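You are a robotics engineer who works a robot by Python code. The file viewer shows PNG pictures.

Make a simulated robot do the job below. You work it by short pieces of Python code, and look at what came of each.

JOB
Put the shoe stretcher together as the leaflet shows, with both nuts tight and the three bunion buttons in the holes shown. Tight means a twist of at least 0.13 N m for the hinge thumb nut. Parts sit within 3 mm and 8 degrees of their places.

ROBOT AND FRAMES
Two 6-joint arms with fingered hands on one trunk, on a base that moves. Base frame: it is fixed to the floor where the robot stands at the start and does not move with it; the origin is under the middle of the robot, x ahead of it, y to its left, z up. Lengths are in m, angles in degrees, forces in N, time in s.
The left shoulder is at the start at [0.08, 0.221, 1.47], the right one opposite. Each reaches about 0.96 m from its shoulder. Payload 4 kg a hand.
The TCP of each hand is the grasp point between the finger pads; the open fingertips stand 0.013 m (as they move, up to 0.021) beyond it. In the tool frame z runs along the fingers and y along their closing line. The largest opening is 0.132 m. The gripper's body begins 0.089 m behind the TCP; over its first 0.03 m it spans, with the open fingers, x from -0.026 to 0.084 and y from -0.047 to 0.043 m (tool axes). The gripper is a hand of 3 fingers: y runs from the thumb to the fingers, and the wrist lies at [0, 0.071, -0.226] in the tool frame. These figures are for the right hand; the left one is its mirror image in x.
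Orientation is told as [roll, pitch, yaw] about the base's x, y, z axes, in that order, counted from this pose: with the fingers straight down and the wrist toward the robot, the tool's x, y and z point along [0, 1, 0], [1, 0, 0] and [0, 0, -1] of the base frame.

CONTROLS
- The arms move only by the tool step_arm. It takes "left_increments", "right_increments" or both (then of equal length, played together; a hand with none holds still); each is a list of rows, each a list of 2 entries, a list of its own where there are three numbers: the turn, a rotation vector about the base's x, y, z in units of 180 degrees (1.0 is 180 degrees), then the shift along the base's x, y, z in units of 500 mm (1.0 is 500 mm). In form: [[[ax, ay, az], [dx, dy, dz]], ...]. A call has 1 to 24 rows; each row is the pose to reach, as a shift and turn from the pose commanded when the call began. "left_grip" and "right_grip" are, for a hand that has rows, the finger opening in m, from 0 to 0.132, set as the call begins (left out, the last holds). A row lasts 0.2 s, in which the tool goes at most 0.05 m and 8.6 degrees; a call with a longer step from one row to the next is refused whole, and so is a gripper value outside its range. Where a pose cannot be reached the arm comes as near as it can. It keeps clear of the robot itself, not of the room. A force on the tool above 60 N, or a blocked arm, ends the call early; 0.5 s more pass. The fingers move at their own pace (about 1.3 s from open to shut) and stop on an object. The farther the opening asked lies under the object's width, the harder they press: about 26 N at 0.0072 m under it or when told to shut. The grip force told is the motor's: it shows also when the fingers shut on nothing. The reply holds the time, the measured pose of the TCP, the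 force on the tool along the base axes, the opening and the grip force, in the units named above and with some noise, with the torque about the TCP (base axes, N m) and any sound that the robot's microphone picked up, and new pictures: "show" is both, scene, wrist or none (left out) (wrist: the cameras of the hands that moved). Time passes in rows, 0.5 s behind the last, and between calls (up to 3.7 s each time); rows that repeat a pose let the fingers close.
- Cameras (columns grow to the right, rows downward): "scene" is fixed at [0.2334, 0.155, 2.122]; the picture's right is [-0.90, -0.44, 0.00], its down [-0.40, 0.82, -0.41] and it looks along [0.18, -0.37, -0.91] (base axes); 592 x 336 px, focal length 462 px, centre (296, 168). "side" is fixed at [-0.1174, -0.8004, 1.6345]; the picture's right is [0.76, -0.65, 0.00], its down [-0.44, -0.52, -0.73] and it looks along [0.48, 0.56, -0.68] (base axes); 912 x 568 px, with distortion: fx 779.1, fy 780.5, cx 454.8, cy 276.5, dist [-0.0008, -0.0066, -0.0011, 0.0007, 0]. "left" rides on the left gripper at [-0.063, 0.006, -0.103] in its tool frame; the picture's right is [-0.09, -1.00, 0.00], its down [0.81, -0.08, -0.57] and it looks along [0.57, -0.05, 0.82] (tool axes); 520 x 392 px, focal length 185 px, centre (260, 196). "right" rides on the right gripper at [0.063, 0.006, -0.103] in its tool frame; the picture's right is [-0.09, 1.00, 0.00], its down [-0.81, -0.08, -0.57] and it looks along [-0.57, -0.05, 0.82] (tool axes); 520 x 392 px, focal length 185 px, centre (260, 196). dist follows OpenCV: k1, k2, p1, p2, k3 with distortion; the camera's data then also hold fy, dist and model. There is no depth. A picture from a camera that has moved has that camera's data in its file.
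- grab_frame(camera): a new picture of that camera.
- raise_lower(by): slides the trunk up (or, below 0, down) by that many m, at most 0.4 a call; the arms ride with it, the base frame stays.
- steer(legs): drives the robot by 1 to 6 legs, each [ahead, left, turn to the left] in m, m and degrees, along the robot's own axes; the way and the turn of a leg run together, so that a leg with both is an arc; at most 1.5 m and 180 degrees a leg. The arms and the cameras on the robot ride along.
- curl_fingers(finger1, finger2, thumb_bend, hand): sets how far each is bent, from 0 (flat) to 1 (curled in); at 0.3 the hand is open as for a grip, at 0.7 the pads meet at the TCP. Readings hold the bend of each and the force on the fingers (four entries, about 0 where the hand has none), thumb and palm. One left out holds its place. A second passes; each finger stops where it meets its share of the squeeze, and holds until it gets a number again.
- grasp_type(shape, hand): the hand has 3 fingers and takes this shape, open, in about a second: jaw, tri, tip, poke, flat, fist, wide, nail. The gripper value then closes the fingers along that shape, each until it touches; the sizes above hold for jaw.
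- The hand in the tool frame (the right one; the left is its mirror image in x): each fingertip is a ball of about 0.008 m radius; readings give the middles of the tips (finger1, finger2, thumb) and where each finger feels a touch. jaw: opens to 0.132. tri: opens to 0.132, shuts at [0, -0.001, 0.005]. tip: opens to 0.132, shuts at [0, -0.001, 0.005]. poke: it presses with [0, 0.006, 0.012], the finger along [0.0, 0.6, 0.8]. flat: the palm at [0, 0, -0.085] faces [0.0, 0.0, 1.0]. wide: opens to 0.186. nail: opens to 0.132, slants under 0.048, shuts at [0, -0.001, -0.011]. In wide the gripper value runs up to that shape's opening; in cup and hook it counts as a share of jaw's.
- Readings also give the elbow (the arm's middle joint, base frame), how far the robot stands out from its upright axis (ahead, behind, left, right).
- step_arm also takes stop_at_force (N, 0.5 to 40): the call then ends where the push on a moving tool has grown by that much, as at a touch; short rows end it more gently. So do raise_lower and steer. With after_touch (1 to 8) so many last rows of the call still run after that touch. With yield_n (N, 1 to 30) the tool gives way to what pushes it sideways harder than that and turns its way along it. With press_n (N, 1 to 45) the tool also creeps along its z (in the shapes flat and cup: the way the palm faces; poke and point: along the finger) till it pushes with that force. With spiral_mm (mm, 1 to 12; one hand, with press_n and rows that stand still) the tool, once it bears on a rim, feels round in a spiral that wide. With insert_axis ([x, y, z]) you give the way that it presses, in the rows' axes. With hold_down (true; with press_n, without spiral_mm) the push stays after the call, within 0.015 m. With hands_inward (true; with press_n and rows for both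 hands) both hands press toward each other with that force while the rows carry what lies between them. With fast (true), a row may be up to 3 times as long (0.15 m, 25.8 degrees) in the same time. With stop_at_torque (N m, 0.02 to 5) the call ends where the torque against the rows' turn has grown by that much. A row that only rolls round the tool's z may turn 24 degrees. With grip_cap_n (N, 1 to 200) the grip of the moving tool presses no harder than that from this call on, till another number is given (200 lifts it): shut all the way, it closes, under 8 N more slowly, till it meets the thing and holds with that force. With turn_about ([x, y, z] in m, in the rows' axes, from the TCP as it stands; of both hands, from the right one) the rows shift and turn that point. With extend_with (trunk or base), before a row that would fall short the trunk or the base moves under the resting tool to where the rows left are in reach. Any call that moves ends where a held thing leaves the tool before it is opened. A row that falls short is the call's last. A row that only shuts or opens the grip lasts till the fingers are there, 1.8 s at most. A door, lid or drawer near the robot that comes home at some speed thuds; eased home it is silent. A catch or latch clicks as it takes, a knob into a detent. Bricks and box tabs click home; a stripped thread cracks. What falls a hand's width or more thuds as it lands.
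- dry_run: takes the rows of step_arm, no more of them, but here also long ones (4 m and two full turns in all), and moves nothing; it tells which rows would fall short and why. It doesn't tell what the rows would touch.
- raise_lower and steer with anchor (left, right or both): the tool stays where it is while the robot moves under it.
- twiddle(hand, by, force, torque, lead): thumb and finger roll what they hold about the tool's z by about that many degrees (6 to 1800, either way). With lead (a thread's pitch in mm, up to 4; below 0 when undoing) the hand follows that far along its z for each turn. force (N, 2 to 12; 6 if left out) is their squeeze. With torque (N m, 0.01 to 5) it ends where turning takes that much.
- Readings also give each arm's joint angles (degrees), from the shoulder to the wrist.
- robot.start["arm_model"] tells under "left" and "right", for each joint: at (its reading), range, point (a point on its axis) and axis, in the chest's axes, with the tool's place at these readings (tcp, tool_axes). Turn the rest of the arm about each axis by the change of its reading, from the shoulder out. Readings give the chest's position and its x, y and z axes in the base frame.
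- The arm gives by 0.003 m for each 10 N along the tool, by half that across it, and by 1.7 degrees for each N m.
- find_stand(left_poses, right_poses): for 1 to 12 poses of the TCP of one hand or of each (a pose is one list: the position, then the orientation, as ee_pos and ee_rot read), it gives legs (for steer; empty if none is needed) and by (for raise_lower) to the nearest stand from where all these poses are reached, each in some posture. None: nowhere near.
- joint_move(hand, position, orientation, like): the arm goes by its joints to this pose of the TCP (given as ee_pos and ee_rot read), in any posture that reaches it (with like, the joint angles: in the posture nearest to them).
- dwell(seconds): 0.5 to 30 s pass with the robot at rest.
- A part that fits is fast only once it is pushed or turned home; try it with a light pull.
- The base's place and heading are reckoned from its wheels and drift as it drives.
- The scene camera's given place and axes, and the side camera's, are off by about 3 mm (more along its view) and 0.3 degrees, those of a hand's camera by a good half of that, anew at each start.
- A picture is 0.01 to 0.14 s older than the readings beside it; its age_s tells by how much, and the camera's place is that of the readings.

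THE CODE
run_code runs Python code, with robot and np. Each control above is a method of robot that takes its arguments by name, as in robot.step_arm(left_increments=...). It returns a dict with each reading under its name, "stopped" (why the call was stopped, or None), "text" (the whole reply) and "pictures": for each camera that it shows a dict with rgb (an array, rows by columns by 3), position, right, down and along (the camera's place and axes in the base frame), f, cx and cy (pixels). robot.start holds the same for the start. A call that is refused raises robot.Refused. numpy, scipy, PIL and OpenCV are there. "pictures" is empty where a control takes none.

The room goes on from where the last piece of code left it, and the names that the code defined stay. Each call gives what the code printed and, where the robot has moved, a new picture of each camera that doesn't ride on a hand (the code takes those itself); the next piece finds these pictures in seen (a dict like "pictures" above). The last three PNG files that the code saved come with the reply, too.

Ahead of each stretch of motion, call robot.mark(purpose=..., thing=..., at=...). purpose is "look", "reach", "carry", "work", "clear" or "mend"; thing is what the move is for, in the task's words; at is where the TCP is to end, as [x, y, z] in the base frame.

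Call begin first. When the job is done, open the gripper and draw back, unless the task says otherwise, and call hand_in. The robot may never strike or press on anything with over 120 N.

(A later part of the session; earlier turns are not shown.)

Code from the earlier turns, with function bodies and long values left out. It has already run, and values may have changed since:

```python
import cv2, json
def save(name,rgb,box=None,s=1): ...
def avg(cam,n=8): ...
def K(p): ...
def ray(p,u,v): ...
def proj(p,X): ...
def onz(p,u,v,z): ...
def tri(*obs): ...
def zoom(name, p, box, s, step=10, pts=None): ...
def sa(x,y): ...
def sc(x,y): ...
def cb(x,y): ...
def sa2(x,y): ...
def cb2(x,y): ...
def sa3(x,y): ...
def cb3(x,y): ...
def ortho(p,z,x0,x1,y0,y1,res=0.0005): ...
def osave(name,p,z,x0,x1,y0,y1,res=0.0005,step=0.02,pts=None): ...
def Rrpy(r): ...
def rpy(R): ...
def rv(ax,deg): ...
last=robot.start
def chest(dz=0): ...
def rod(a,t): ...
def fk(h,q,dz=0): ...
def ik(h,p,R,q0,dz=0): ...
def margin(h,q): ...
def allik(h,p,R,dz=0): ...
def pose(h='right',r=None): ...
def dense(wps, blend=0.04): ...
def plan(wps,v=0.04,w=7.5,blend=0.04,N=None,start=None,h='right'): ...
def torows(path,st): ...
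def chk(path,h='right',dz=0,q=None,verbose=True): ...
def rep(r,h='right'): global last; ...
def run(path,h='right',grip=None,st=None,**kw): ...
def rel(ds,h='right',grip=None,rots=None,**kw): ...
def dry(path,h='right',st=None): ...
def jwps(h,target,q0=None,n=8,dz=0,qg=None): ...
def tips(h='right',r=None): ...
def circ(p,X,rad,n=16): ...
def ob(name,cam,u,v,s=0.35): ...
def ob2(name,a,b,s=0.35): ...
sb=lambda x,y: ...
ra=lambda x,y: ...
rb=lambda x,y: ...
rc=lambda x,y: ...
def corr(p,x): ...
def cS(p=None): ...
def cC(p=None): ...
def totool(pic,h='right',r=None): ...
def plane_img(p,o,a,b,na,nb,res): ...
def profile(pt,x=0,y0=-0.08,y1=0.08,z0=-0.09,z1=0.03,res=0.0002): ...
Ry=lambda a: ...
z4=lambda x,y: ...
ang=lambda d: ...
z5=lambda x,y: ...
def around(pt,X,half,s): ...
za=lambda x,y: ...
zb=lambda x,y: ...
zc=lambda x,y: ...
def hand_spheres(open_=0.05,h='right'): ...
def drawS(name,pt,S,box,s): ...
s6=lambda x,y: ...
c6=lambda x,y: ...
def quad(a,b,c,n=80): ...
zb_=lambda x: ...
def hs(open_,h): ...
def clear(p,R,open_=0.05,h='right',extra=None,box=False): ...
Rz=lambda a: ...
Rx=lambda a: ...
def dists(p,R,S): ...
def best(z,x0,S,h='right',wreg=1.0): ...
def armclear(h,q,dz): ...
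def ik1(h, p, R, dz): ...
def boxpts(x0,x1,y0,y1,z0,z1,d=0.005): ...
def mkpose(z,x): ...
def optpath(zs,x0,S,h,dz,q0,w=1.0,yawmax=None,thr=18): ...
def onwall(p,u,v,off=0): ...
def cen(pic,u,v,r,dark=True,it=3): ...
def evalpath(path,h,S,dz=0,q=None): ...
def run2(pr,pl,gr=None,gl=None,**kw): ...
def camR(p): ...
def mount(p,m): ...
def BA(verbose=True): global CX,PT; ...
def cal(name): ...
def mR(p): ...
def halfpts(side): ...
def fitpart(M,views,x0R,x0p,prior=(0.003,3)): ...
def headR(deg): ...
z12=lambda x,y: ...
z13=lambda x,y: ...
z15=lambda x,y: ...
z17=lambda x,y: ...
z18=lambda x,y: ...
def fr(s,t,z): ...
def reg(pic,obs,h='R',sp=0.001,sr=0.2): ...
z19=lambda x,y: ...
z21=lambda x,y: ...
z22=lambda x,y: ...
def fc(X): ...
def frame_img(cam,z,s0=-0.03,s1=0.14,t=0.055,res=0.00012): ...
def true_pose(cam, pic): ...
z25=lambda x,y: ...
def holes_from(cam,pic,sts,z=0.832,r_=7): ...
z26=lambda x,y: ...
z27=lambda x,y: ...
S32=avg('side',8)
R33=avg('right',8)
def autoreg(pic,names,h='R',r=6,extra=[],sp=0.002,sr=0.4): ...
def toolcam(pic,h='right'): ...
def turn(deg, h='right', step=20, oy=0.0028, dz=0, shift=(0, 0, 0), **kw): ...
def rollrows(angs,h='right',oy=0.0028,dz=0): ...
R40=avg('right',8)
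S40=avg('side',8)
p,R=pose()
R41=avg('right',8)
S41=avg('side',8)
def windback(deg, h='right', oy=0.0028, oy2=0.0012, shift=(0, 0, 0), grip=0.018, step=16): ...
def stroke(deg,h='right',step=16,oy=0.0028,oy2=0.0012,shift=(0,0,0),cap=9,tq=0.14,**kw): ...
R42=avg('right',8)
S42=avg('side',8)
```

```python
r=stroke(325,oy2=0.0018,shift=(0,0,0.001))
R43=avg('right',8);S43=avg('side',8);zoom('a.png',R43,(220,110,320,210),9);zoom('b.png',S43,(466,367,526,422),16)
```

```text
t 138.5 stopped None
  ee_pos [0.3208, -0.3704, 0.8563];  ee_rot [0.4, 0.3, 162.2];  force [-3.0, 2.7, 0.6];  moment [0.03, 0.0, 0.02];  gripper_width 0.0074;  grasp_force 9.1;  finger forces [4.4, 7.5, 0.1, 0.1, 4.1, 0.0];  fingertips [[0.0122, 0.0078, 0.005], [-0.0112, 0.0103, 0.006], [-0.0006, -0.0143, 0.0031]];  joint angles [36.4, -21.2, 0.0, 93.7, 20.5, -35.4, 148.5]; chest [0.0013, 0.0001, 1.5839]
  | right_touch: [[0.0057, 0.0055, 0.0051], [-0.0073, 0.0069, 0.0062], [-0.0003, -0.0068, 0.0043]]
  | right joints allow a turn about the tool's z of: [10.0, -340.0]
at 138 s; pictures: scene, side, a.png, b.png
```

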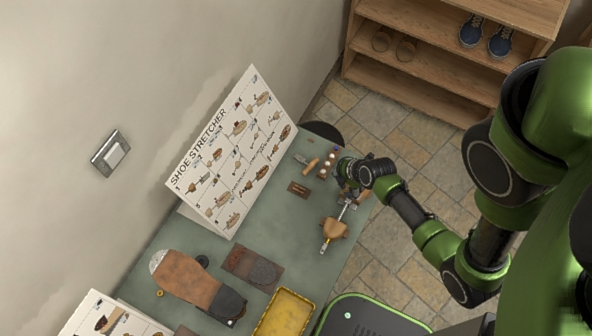

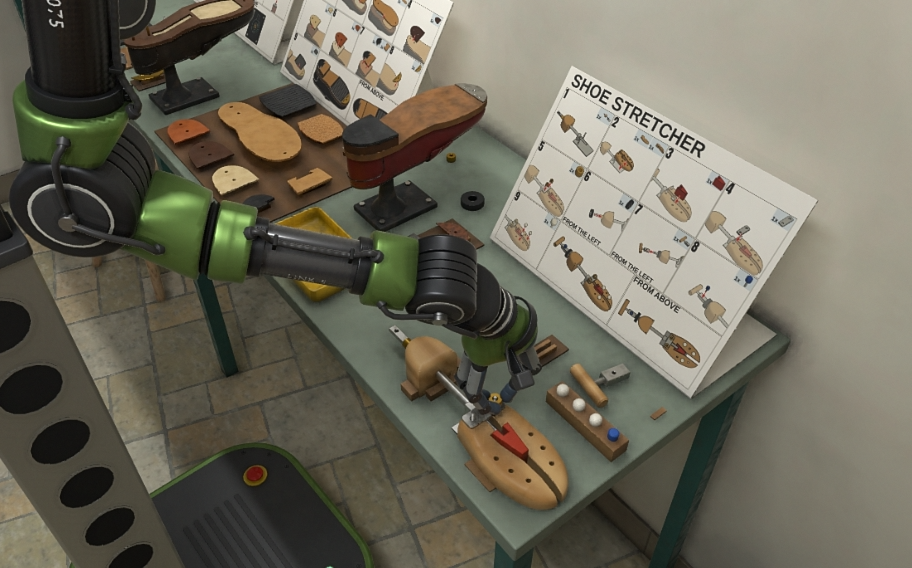

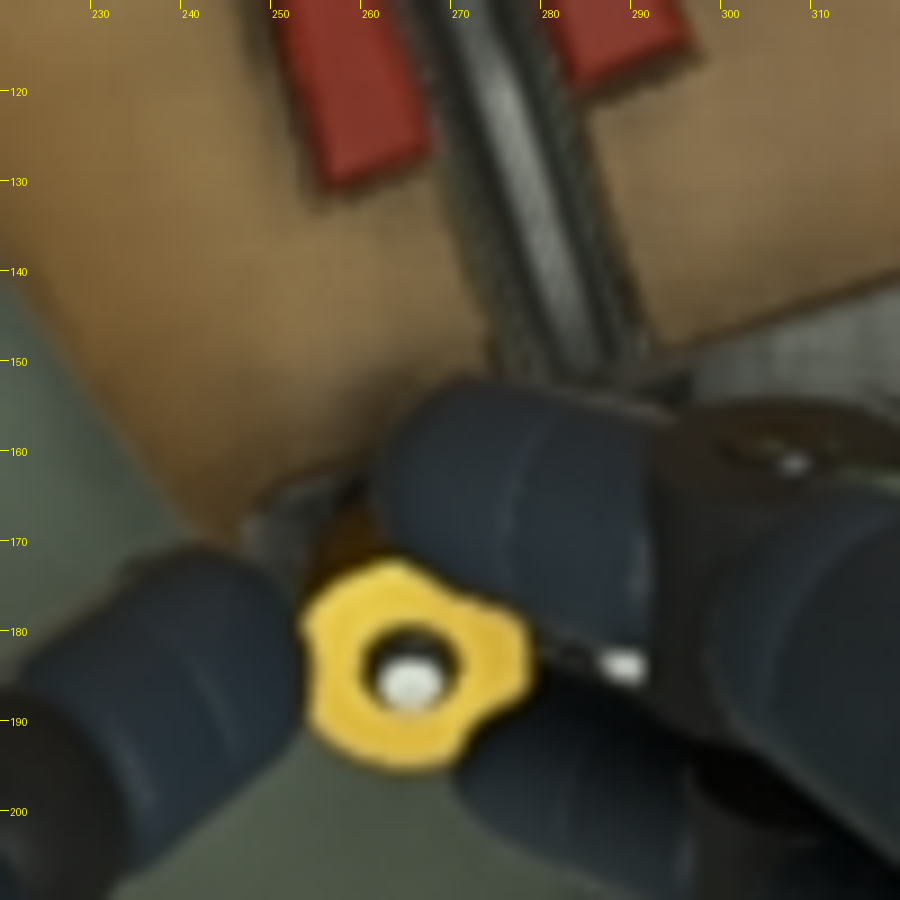

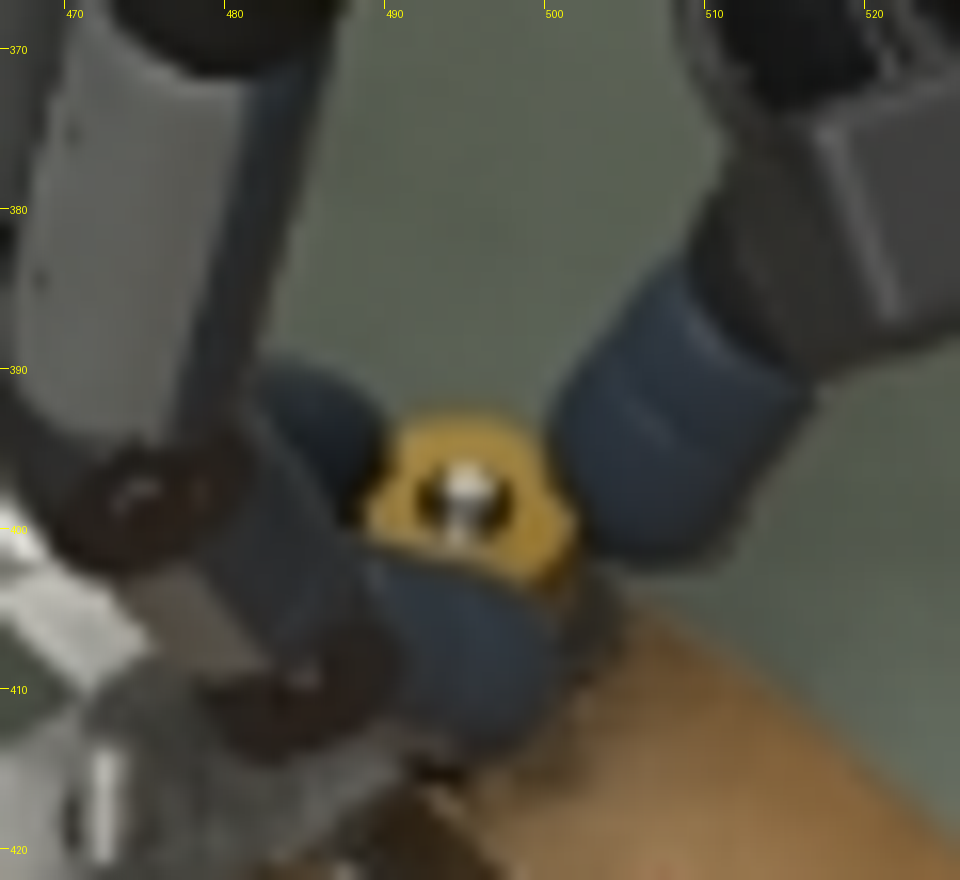

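```python
t=toolcam(R33)
for zt in(0.0005,0.001,0.002,0.003):
    a=onz(t,265,169.0,zt);b=onz(t,265,191.8,zt);
    hh=[(h_,round(proj(t,a+[0,0,h_])[1],1)) for h_ in(0.010,0.011,0.012,0.013)]
    print(zt,a.round(4),b.round(4),(a-b)[0].round(4),hh)
g=R33['rgb'][156:196,263:268].astype(float).mean(1);print([(156+i,int(x[0]-x[2])) for i,x in enumerate(g)])
g=S32['rgb'][285:305,524:527].astype(float).mean(1);print([(285+i,int(x[0]-x[2])) for i,x in enumerate(g)])
c=cS(S32);X=onz(c,525.45,292.35,0.813);d=(c['position']-X)*[1,1,0];d/=np.linalg.norm(d)
print([(h_,proj(c,X+d*0.0087-[0,0,h_]).round(2)) for h_ in(0,0.010,0.011,0.012)])
zoom('a.png',S32,(505,275,545,310),24)
```

```text
0.0005 [0.0105 0.0041 0.0005] [-0.0063  0.0028  0.0005] 0.0168 [(0.01, np.float64(162.0)), (0.011, np.float64(161.4)), (0.012, np.float64(160.8)), (0.013, np.float64(160.1))]
0.001 [0.0102 0.0041 0.001 ] [-0.0066  0.0028  0.001 ] 0.0169 [(0.01, np.float64(162.1)), (0.011, np.float64(161.4)), (0.012, np.float64(160.8)), (0.013, np.float64(160.2))]
0.002 [0.0097 0.0041 0.002 ] [-0.0073  0.0028  0.002 ] 0.017 [(0.01, np.float64(162.1)), (0.011, np.float64(161.5)), (0.012, np.float64(160.9)), (0.013, np.float64(160.3))]
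0.003 [0.0092 0.0041 0.003 ] [-0.0079  0.0028  0.003 ] 0.0172 [(0.01, np.float64(162.2)), (0.011, np.float64(161.6)), (0.012, np.float64(160.9)), (0.013, np.float64(160.3))]
[(156, 2), (157, 1), (158, 1), (159, 1), (160, 2), (161, 6), (162, 14), (163, 23), (164, 28), (165, 30), (166, 33), (167, 38), (168, 49), (169, 64), (170, 75), (171, 80), (172, 82), (173, 81), (174, 78), (175, 70), (176, 57), (177, 39), (178, 49), (179, 51), (180, 51), (181, 49), (182, 48), (183, 51), (184, 64), (185, 73), (186, 79), (187, 81), (188, 80), (189, 75), (190, 61), (191, 39), (192, 18), (193, 5), (194, 1), (195, 1)]
[(285, 5), (286, 8), (287, 24), (288, 52), (289, 77), (290, 80), (291, 55), (292, 39), (293, 60), (294, 82), (295, 80), (296, 65), (297, 51), (298, 43), (299, 36), (300, 25), (301, 13), (302, 7), (303, 4), (304, 4)]
[(0, array([525.11, 296.4 ])), (0.01, array([524.68, 301.14])), (0.011, array([524.64, 301.61])), (0.012, array([524.59, 302.08]))]
at 138 s; pictures: a.png
```

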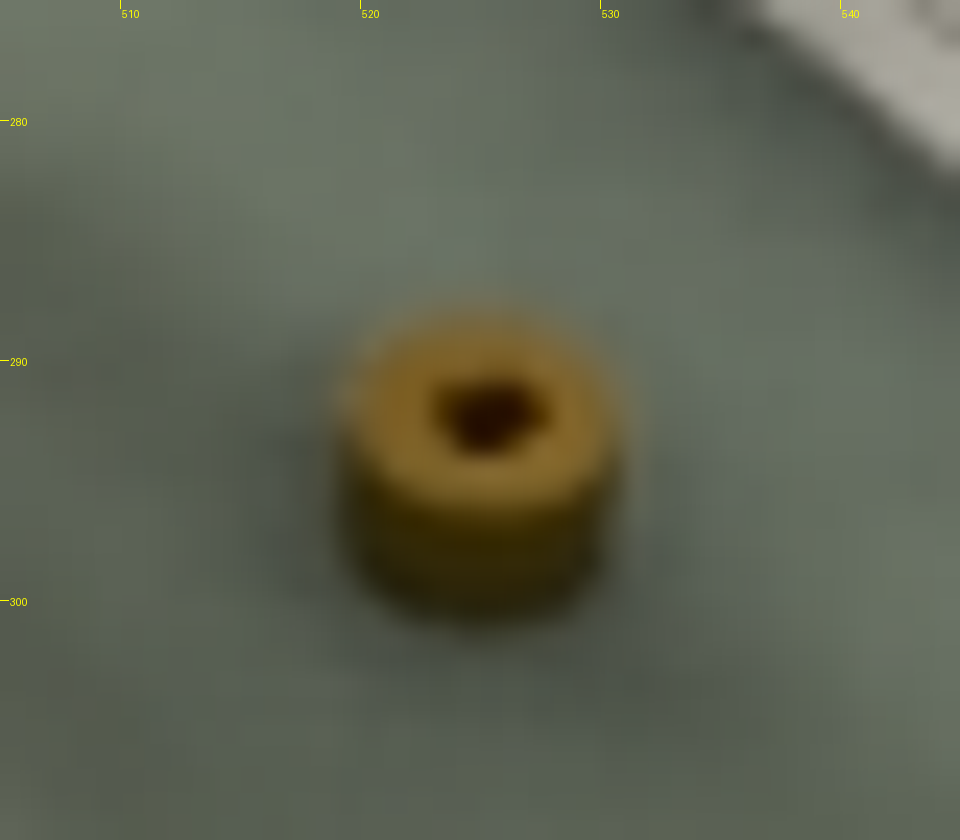

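```python
def nutpix(pic,u0=266,v0=183):
    g=cv2.resize(pic['rgb'].astype(np.float32),None,fx=6,fy=6,interpolation=cv2.INTER_CUBIC)
    x0,y0=int((u0-17)*6),int((v0-17)*6);w=g[y0:y0+204,x0:x0+204];y=w[...,1]-w[...,2]
    th=0.5*np.percentile(y,90);m=(y>th).astype(np.uint8)
    cs,hi=cv2.findContours(m,cv2.RETR_CCOMP,cv2.CHAIN_APPROX_NONE)
    hs_=[c for c,h_ in zip(cs,hi[0]) if h_[3]>=0];c=max(hs_,key=cv2.contourArea);e=cv2.fitEllipse(c)
    return np.array([(e[0][0]+x0+.5)/6,(e[0][1]+y0+.5)/6])
BIAS=np.array([0.0005,0.0019,0])
def nut_tool(pic,zt): return onz(toolcam(pic),*nutpix(pic),zt)-BIAS
for nm in('R37','R38','R39','R40','R41','R42','R43'):
    pic=globals()[nm];a=nutpix(pic);b=cen(pic,a[0],a[1]+1,5,dark=False);print(nm,a.round(2),np.round(b,2),round((b[1]-a[1])/0.8,2),nut_tool(pic,0.0015).round(4))
p,R=pose();nt=nut_tool(R43,0.0013);F=np.array(last['right_force'])*[1,1,0]
sh=R@((nt-[0,0.0028,0])*[1,1,0])+F*0.00015;print(sh)
r=windback(325,shift=sh,grip=0.021)
R44=avg('right',8);S44=avg('side',8);save('a.png',R44['rgb'],(60,0,460,260),3);zoom('b.png',S44,(466,367,526,422),16);print(nut_tool(R44,0.0013))
```

```text
R37 [264.51 181.19] [264.51 181.76] 0.71 [0.0008 0.0012 0.0015]
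R38 [266.49 181.46] [266.52 182.16] 0.87 [0.0005 0.0025 0.0015]
R39 [267.12 182.05] [266.99 182.87] 1.03 [0.     0.0029 0.0015]
R40 [269.03 182.93] [269.12 183.62] 0.87 [-0.0008  0.004   0.0015]
R41 [267.77 184.94] [267.75 186.35] 1.76 [-0.0022  0.0031  0.0015]
R42 [265.04 184.56] [265.15 186.02] 1.83 [-0.0018  0.0014  0.0015]
R43 [265.64 184.38] [265.71 186.17] 2.24 [-0.0017  0.0018  0.0015]
[ 0.001   0.0015 -0.    ]
t 143.6 stopped None
  ee_pos [0.3212, -0.37, 0.8569];  ee_rot [0.8, 0.3, 127.3];  force [0.1, 0.0, 0.1];  moment [-0.02, 0.02, 0.03];  gripper_width 0.0208;  grasp_force 0.0;  finger forces [0.1, 0.1, 0.1, 0.0, 0.0, 0.0];  fingertips [[0.0126, 0.0181, 0.0052], [-0.0124, 0.0186, 0.005], [-0.0002, -0.0199, 0.0039]];  joint angles [24.4, -20.7, 0.0, 93.5, -29.3, -40.1, -134.8]; chest [0.0022, 0.0002, 1.5857]
  | right joints allow a turn about the tool's z of: [330.0, -10.0]
[0.0001 0.0015 0.0013]
at 144 s; pictures: scene, side, a.png, b.png
```

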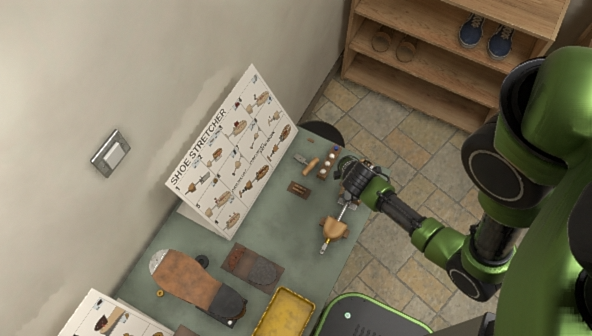

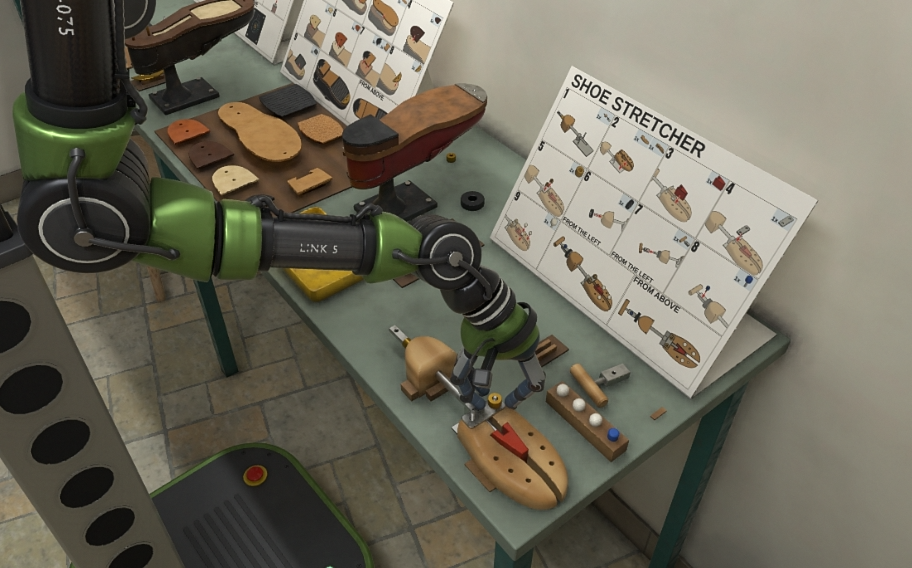

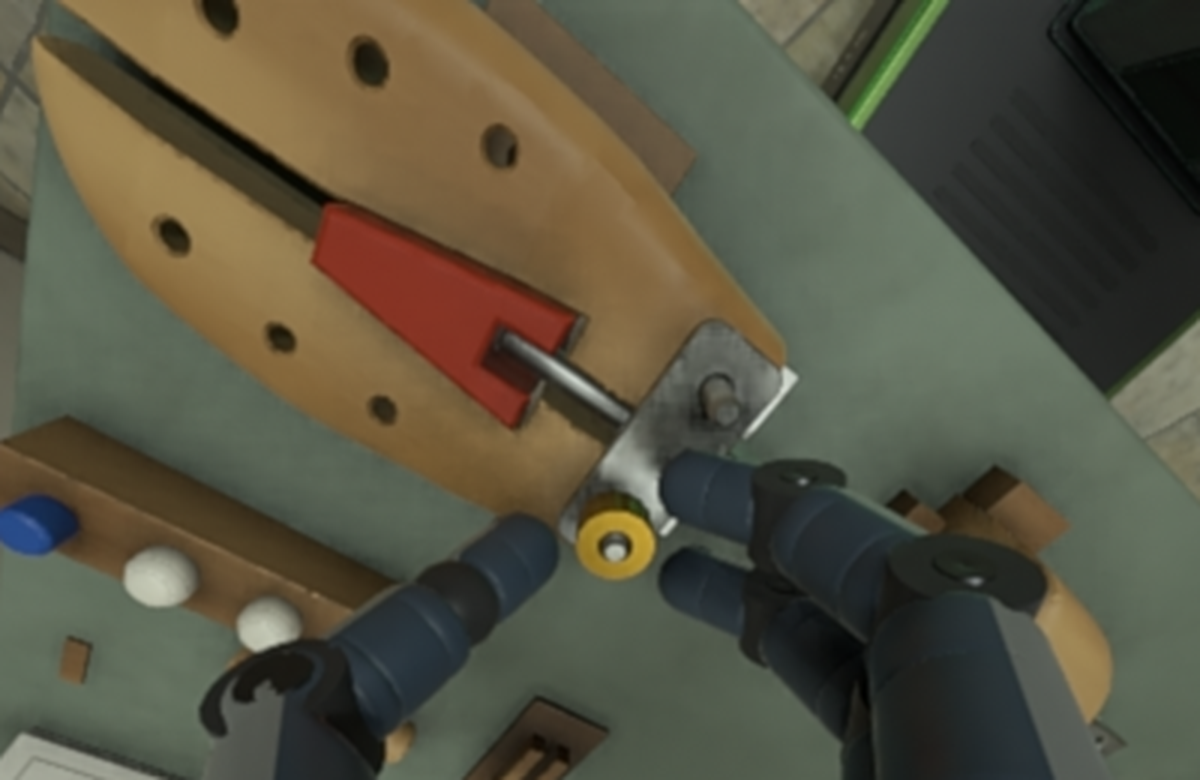

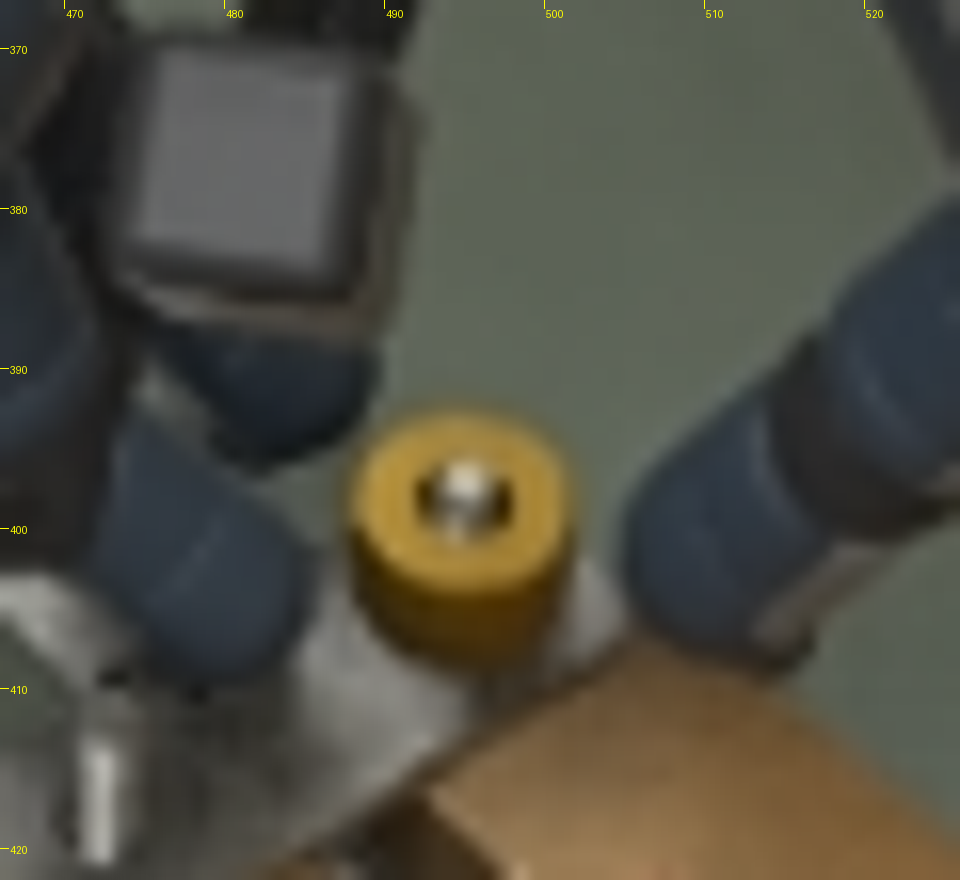

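```python
r=stroke(325,oy2=0.0015,shift=(0,0,-0.0004))
R45=avg('right',8);S45=avg('side',8);zoom('a.png',R45,(220,110,320,210),9);zoom('b.png',S45,(466,367,526,422),16);print(nut_tool(R45,0.0017))
```

```text
t 149.2 stopped None
  ee_pos [0.3245, -0.3703, 0.8575];  ee_rot [0.2, 0.2, 162.2];  force [1.5, -1.7, 1.3];  moment [-0.07, 0.0, 0.1];  gripper_width 0.0062;  grasp_force 8.8;  finger forces [5.7, 6.7, 0.1, 0.1, 7.1, 0.0];  fingertips [[0.0123, 0.0046, 0.003], [-0.0113, 0.0136, 0.0055], [0.0001, -0.0081, 0.0027]];  joint angles [36.0, -21.0, 0.0, 93.8, 20.2, -35.5, 149.1]; chest [0.002, 0.0, 1.5857]
  | right_touch: [[0.0071, 0.0044, 0.0085], [-0.0082, 0.0115, 0.0053], [0.0002, -0.0042, 0.0056]]
  | right joints allow a turn about the tool's z of: [10.0, -340.0]
Traceback (most recent call last):
  File "code98", line 2, in <module>
    R45=avg('right',8);S45=avg('side',8);zoom('a.png',R45,(220,110,320,210),9);zoom('b.png',S45,(466,367,526,422),16);print(nut_tool(R45,0.0017))
                                                                                                                            ~~~~~~~~^^^^^^^^^^^^
  File "code97", line 9, in nut_tool
    def nut_tool(pic,zt): return onz(toolcam(pic),*nutpix(pic),zt)-BIAS
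                                                   ~~~~~~^^^^^
  File "code97", line 6, in nutpix
    hs_=[c for c,h_ in zip(cs,hi[0]) if h_[3]>=0];c=max(hs_,key=cv2.contourArea);e=cv2.fitEllipse(c)
                                                    ~~~^^^^^^^^^^^^^^^^^^^^^^^^^
ValueError: max() iterable argument is empty
at 149 s; pictures: scene, side, a.png, b.png
```

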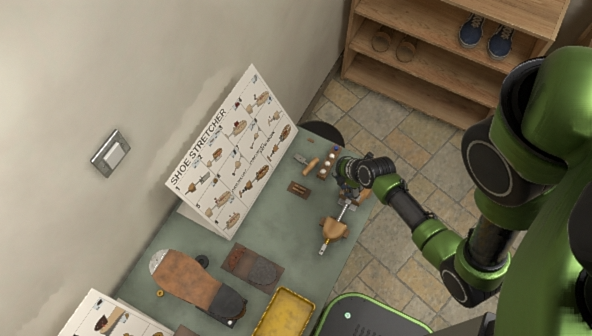

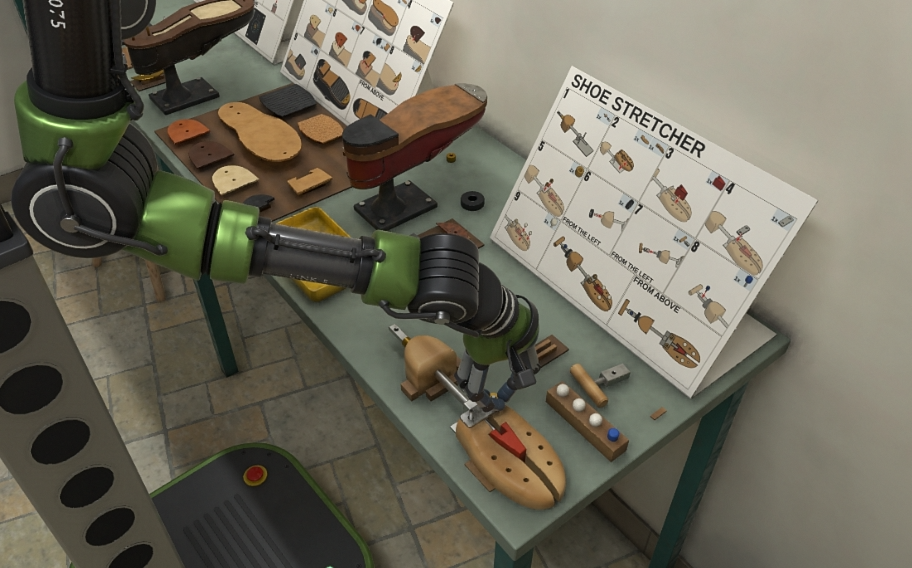

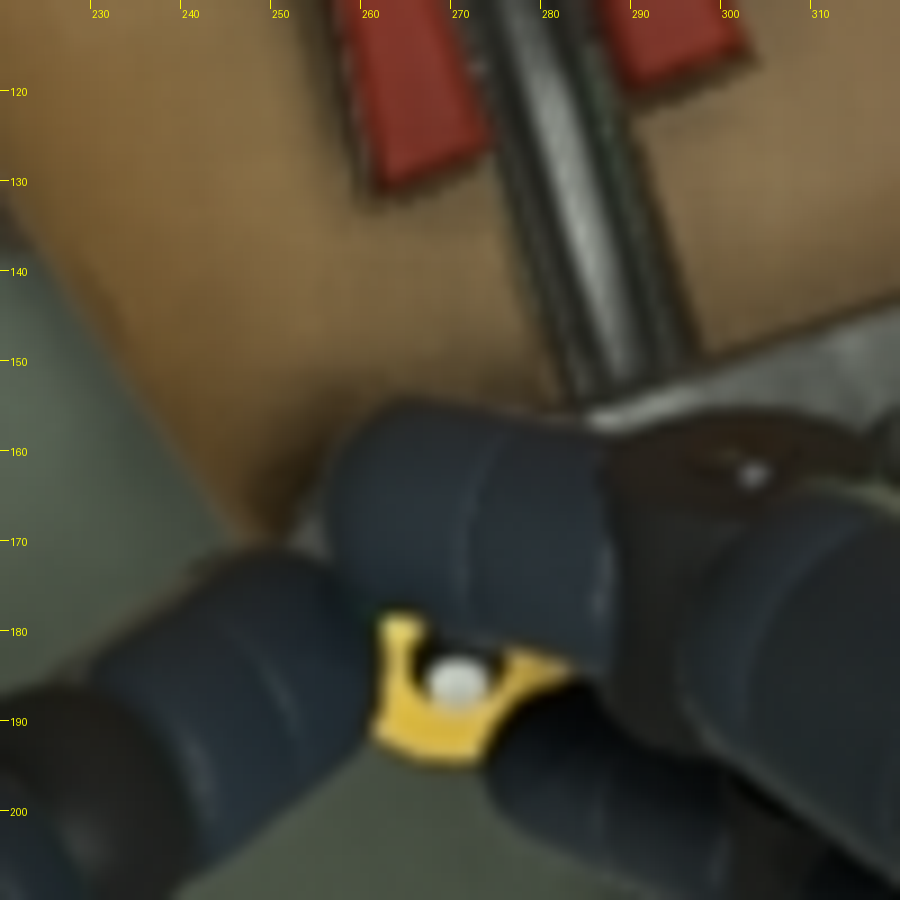

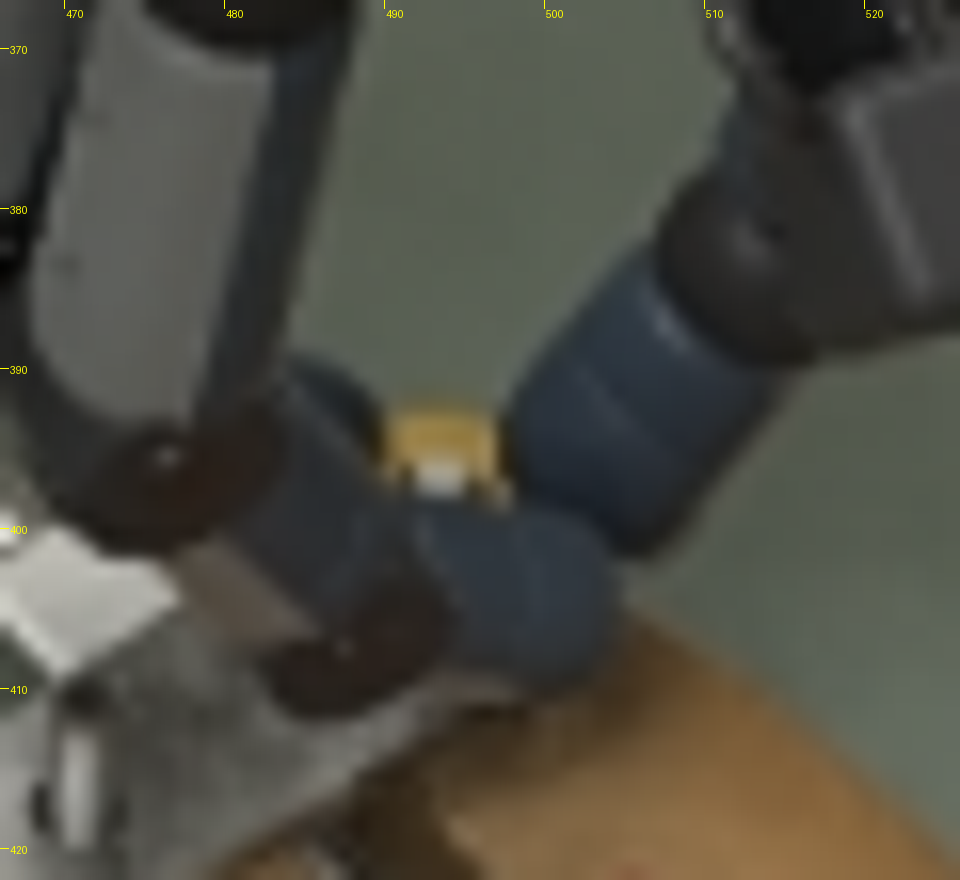

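```python
c=cS(S32)
pts=[proj(c,np.r_[PT[n][:2],z]) for n in('studF','studN') for z in(0.8415,0.8445,0.8475,0.8575)]
zoom('a.png',S32,(456,387,516,432),20,pts=pts)
zoom('b.png',S44,(456,387,516,432),20)
zoom('c.png',S45,(456,387,516,432),20)
print(np.round(pts,1))
```

```text
[[495.9 406. ]
 [496.  404.6]
 [496.1 403.1]
 [496.4 398.1]
 [473.6 420.4]
 [473.6 418.9]
 [473.7 417.5]
 [473.8 412.5]]
at 149 s; pictures: a.png, b.png, c.png
```

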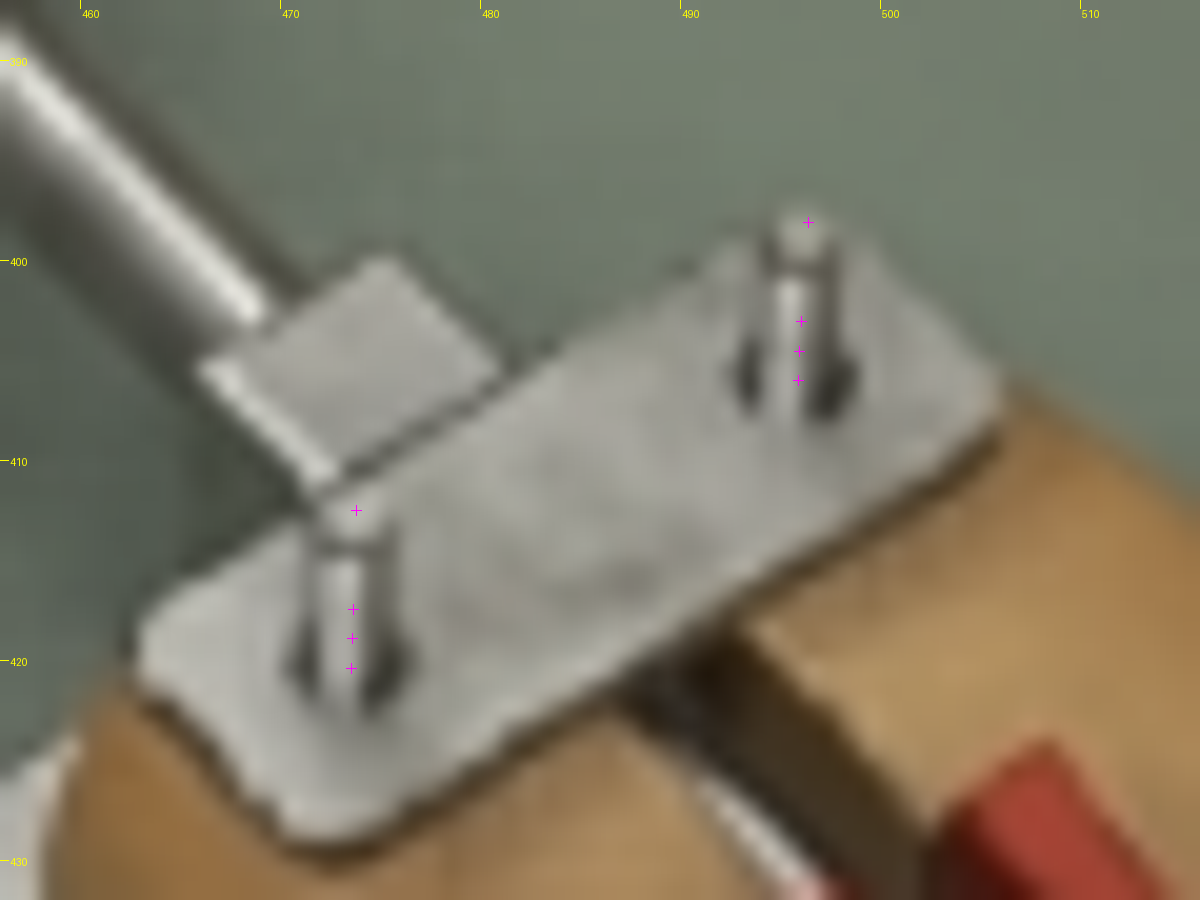

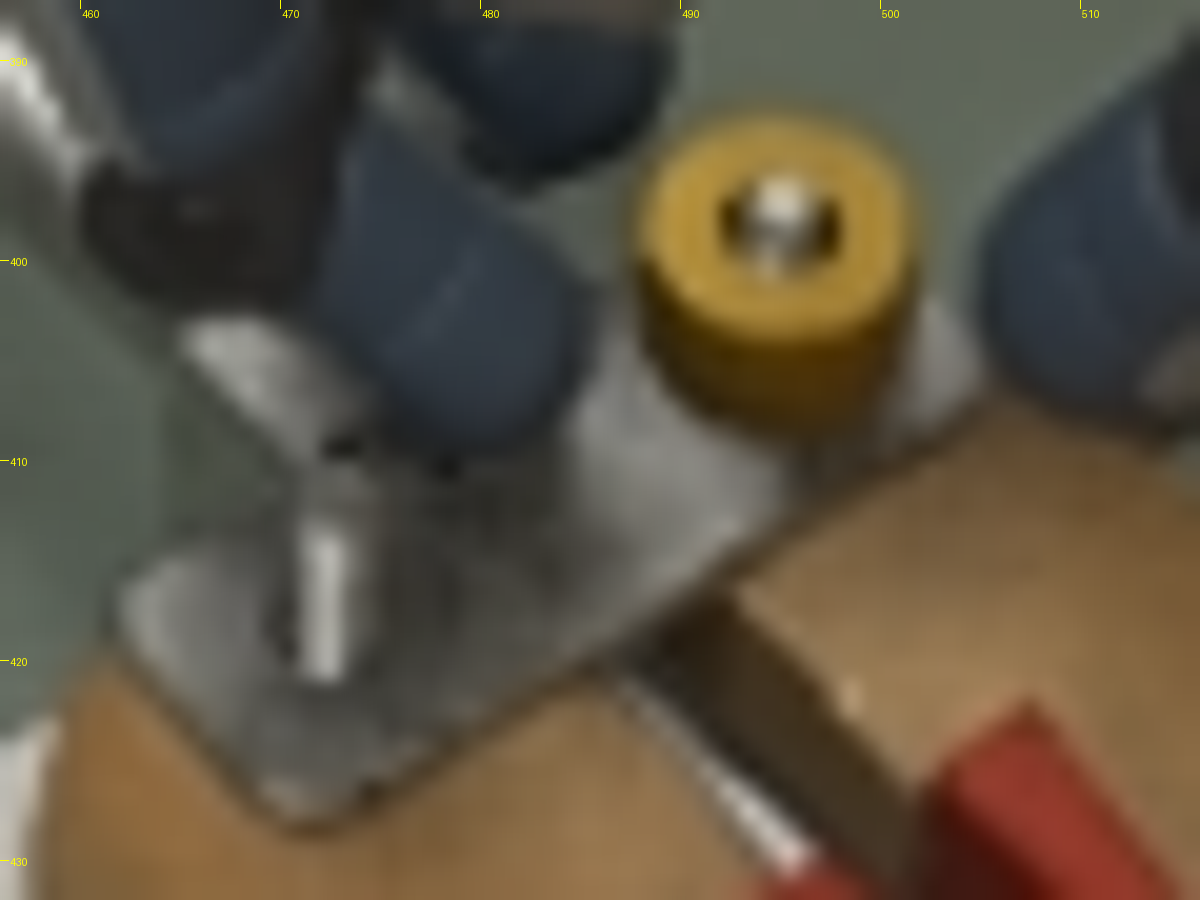

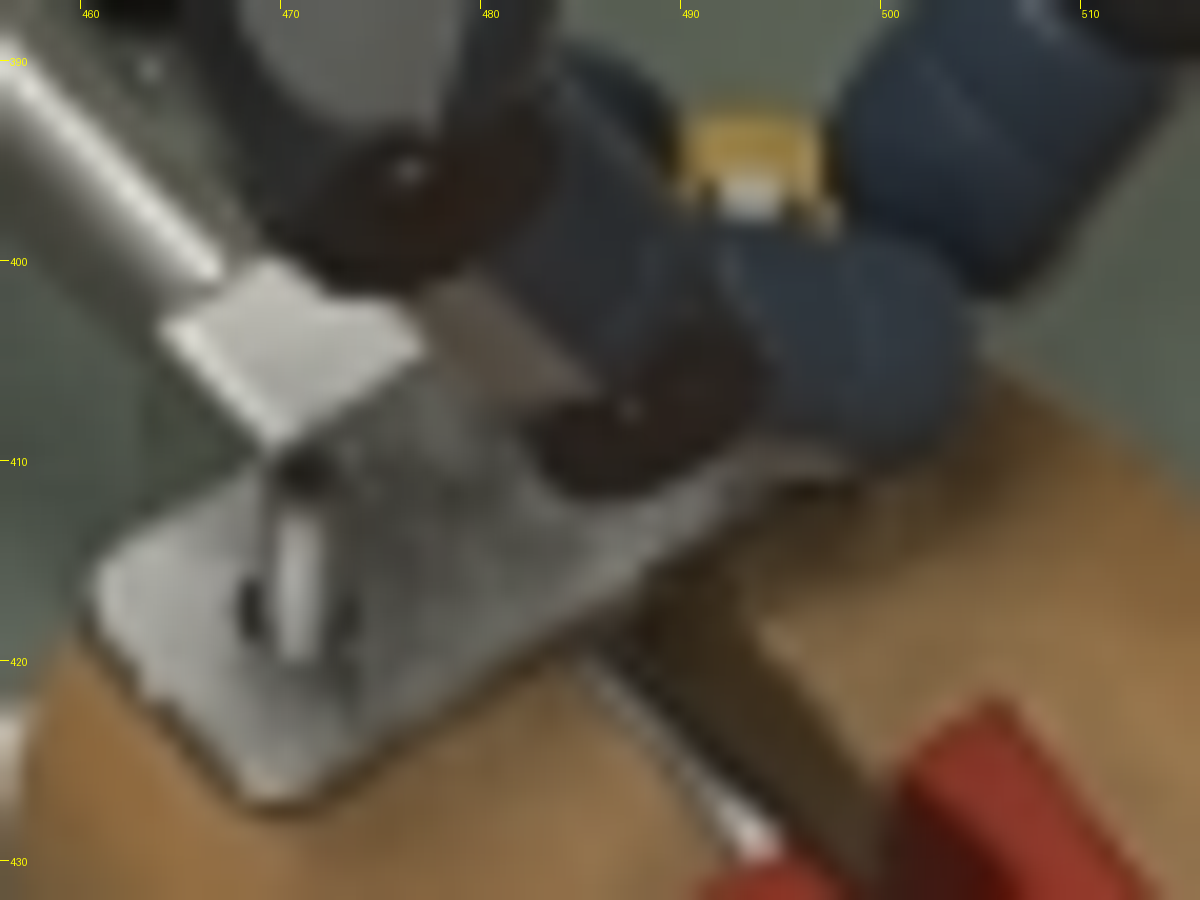

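```python
p,R=pose();st=onz(toolcam(R45),270.8,185.9,0.0003)-BIAS;print(st)
F=np.array(last['right_force'])*[1,1,0]
sh=R@((st-[0,0.0028,0])*[1,1,0])+F*0.00015+[0,0,-0.0013];print(sh)
r=windback(130,shift=sh,grip=0.021)
R46=avg('right',8);S46=avg('side',8);save('a.png',R46['rgb'],(130,100,400,290),4.4);zoom('b.png',S46,(456,387,516,432),20);print(nut_tool(R46,0.0025))
```

```text
[-0.0024  0.005   0.0003]
[-0.0012  0.0027 -0.0013]
t 152.0 stopped None
  ee_pos [0.319, -0.3648, 0.8553];  ee_rot [0.2, 0.1, -67.5];  force [-0.2, 0.5, 0.1];  moment [0.0, 0.02, 0.04];  gripper_width 0.0203;  grasp_force 0.1;  finger forces [0.1, 0.1, 0.0, 0.0, 0.0, 0.0];  fingertips [[0.0118, 0.0176, 0.0039], [-0.0129, 0.0198, 0.0045], [0.0008, -0.0205, 0.0039]];  joint angles [38.5, -3.2, 0.0, 77.9, 19.6, -109.7, 29.7]; chest [0.0032, -0.001, 1.5844]
  | right joints allow a turn about the tool's z of: [140.0, -210.0]
[-0.0016  0.0005  0.0025]
at 152 s; pictures: scene, side, a.png, b.png
```

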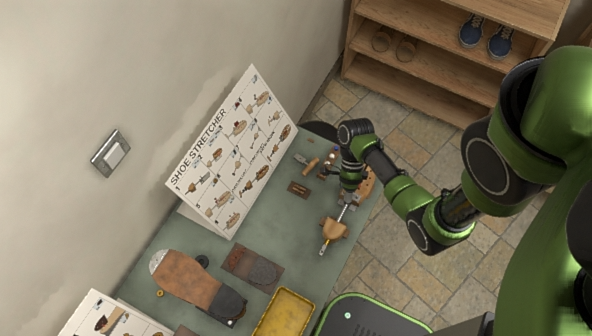

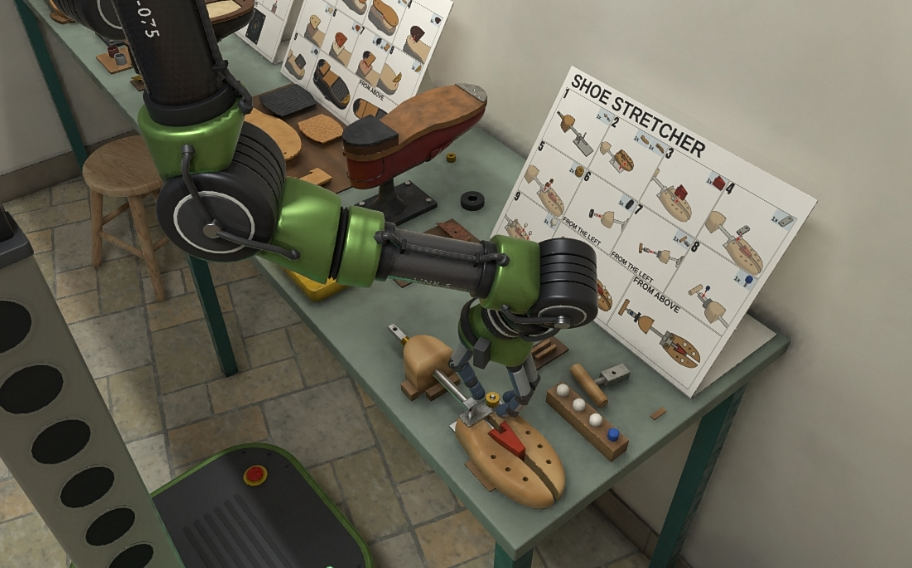

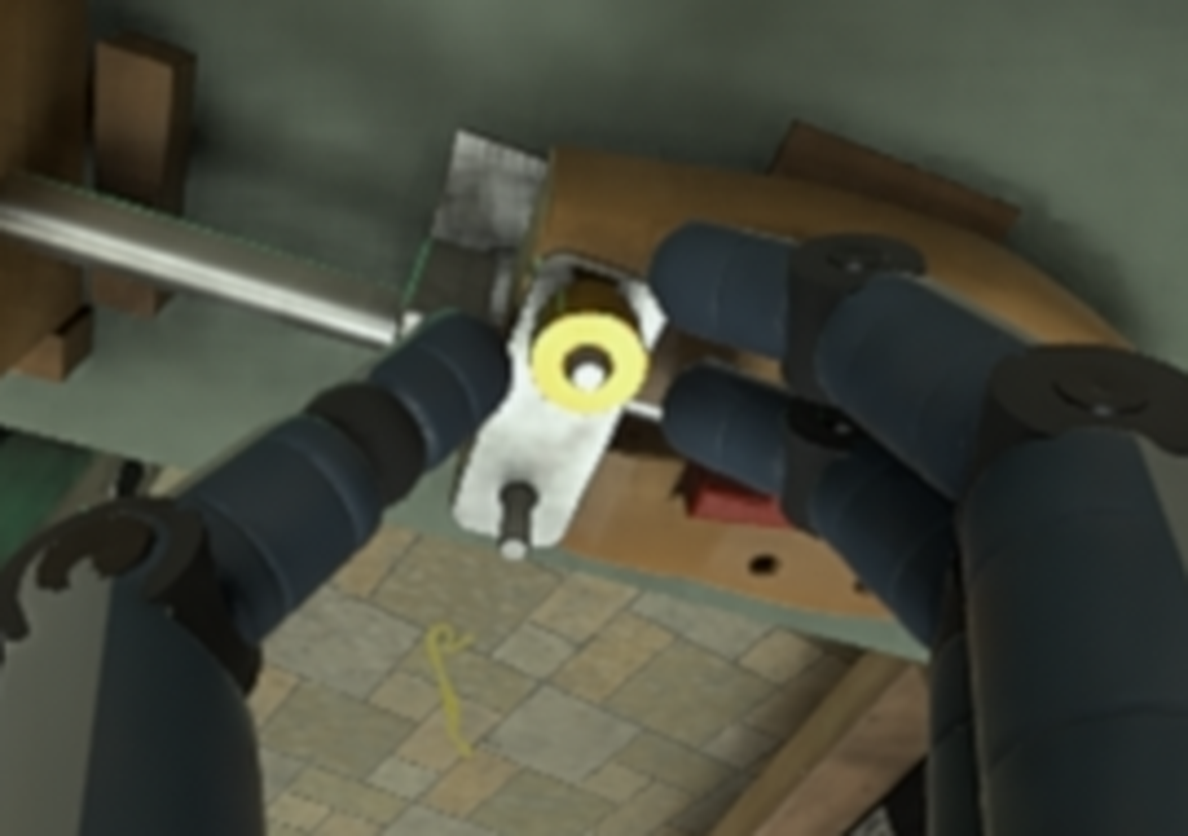

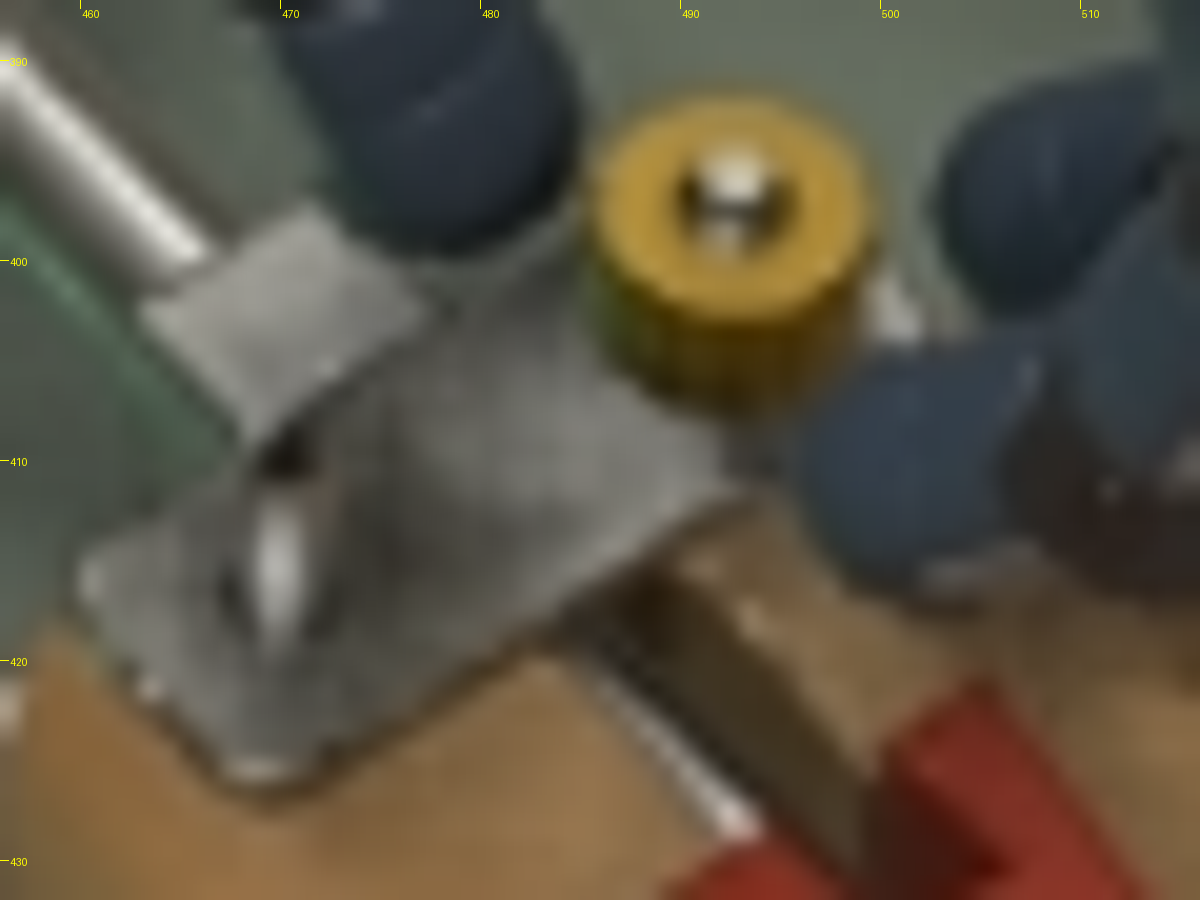

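```python
p,R=pose();nt=nut_tool(R46,0.0012);print(nt)
sh=R@((nt-[0,0.0026,0])*[1,1,0])
r=rel([sh],grip=0.016)
R47=avg('right',6);print(nut_tool(R47,0.0012))
a=np.r_[0,np.arange(1,24)*4.0]
p,R=pose()
r=rel([[0,0,0]]*len(a),grip=0.0,grip_cap_n=22,rots=[[0,0,-x] for x in a],turn_about=(R@np.array([0,0.0026,0])).tolist(),stop_at_torque=0.18)
R48=avg('right',8);S48=avg('side',8);save('a.png',R48['rgb'],(130,100,400,290),4.4);zoom('b.png',S48,(456,387,516,432),20)
```

```text
[-0.0008  0.0006  0.0012]
t 152.8 stopped None
  ee_pos [0.3183, -0.3638, 0.8561];  ee_rot [0.3, 0.0, -67.6];  force [0.3, 0.0, -0.4];  moment [0.02, -0.02, -0.03];  gripper_width 0.0161;  grasp_force 0.0;  finger forces [0.0, 0.0, 0.0, 0.0, 0.1, 0.0];  fingertips [[0.0122, 0.0155, 0.0057], [-0.0126, 0.016, 0.0047], [-0.0005, -0.0166, 0.0043]];  joint angles [38.5, -3.5, 0.0, 78.3, 19.7, -109.8, 29.9]; chest [0.003, -0.0009, 1.5844]
  | right joints allow a turn about the tool's z of: [140.0, -210.0]
[0.0003 0.0016 0.0012]
t 161.5 stopped None
  ee_pos [0.3266, -0.3659, 0.859];  ee_rot [0.8, 0.7, -159.7];  force [13.2, 1.0, 5.9];  moment [0.03, -0.09, 0.05];  gripper_width 0.0;  grasp_force 22.3;  finger forces [12.5, 0.1, 0.1, 0.0, 21.2, 0.0];  fingertips [[0.0128, 0.001, 0.0011], [-0.0128, -0.0069, -0.001], [0.0002, 0.0023, -0.0026]];  joint angles [43.9, -17.4, 0.0, 91.4, 42.1, -60.6, 98.4]; chest [0.0046, 0.0004, 1.5844]
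  | right_touch: [[0.0071, 0.0057, 0.0071], -, [0.0013, 0.0028, 0.0048]]
  | right joints allow a turn about the tool's z of: [40.0, -300.0]
at 162 s; pictures: scene, side, a.png, b.png
```

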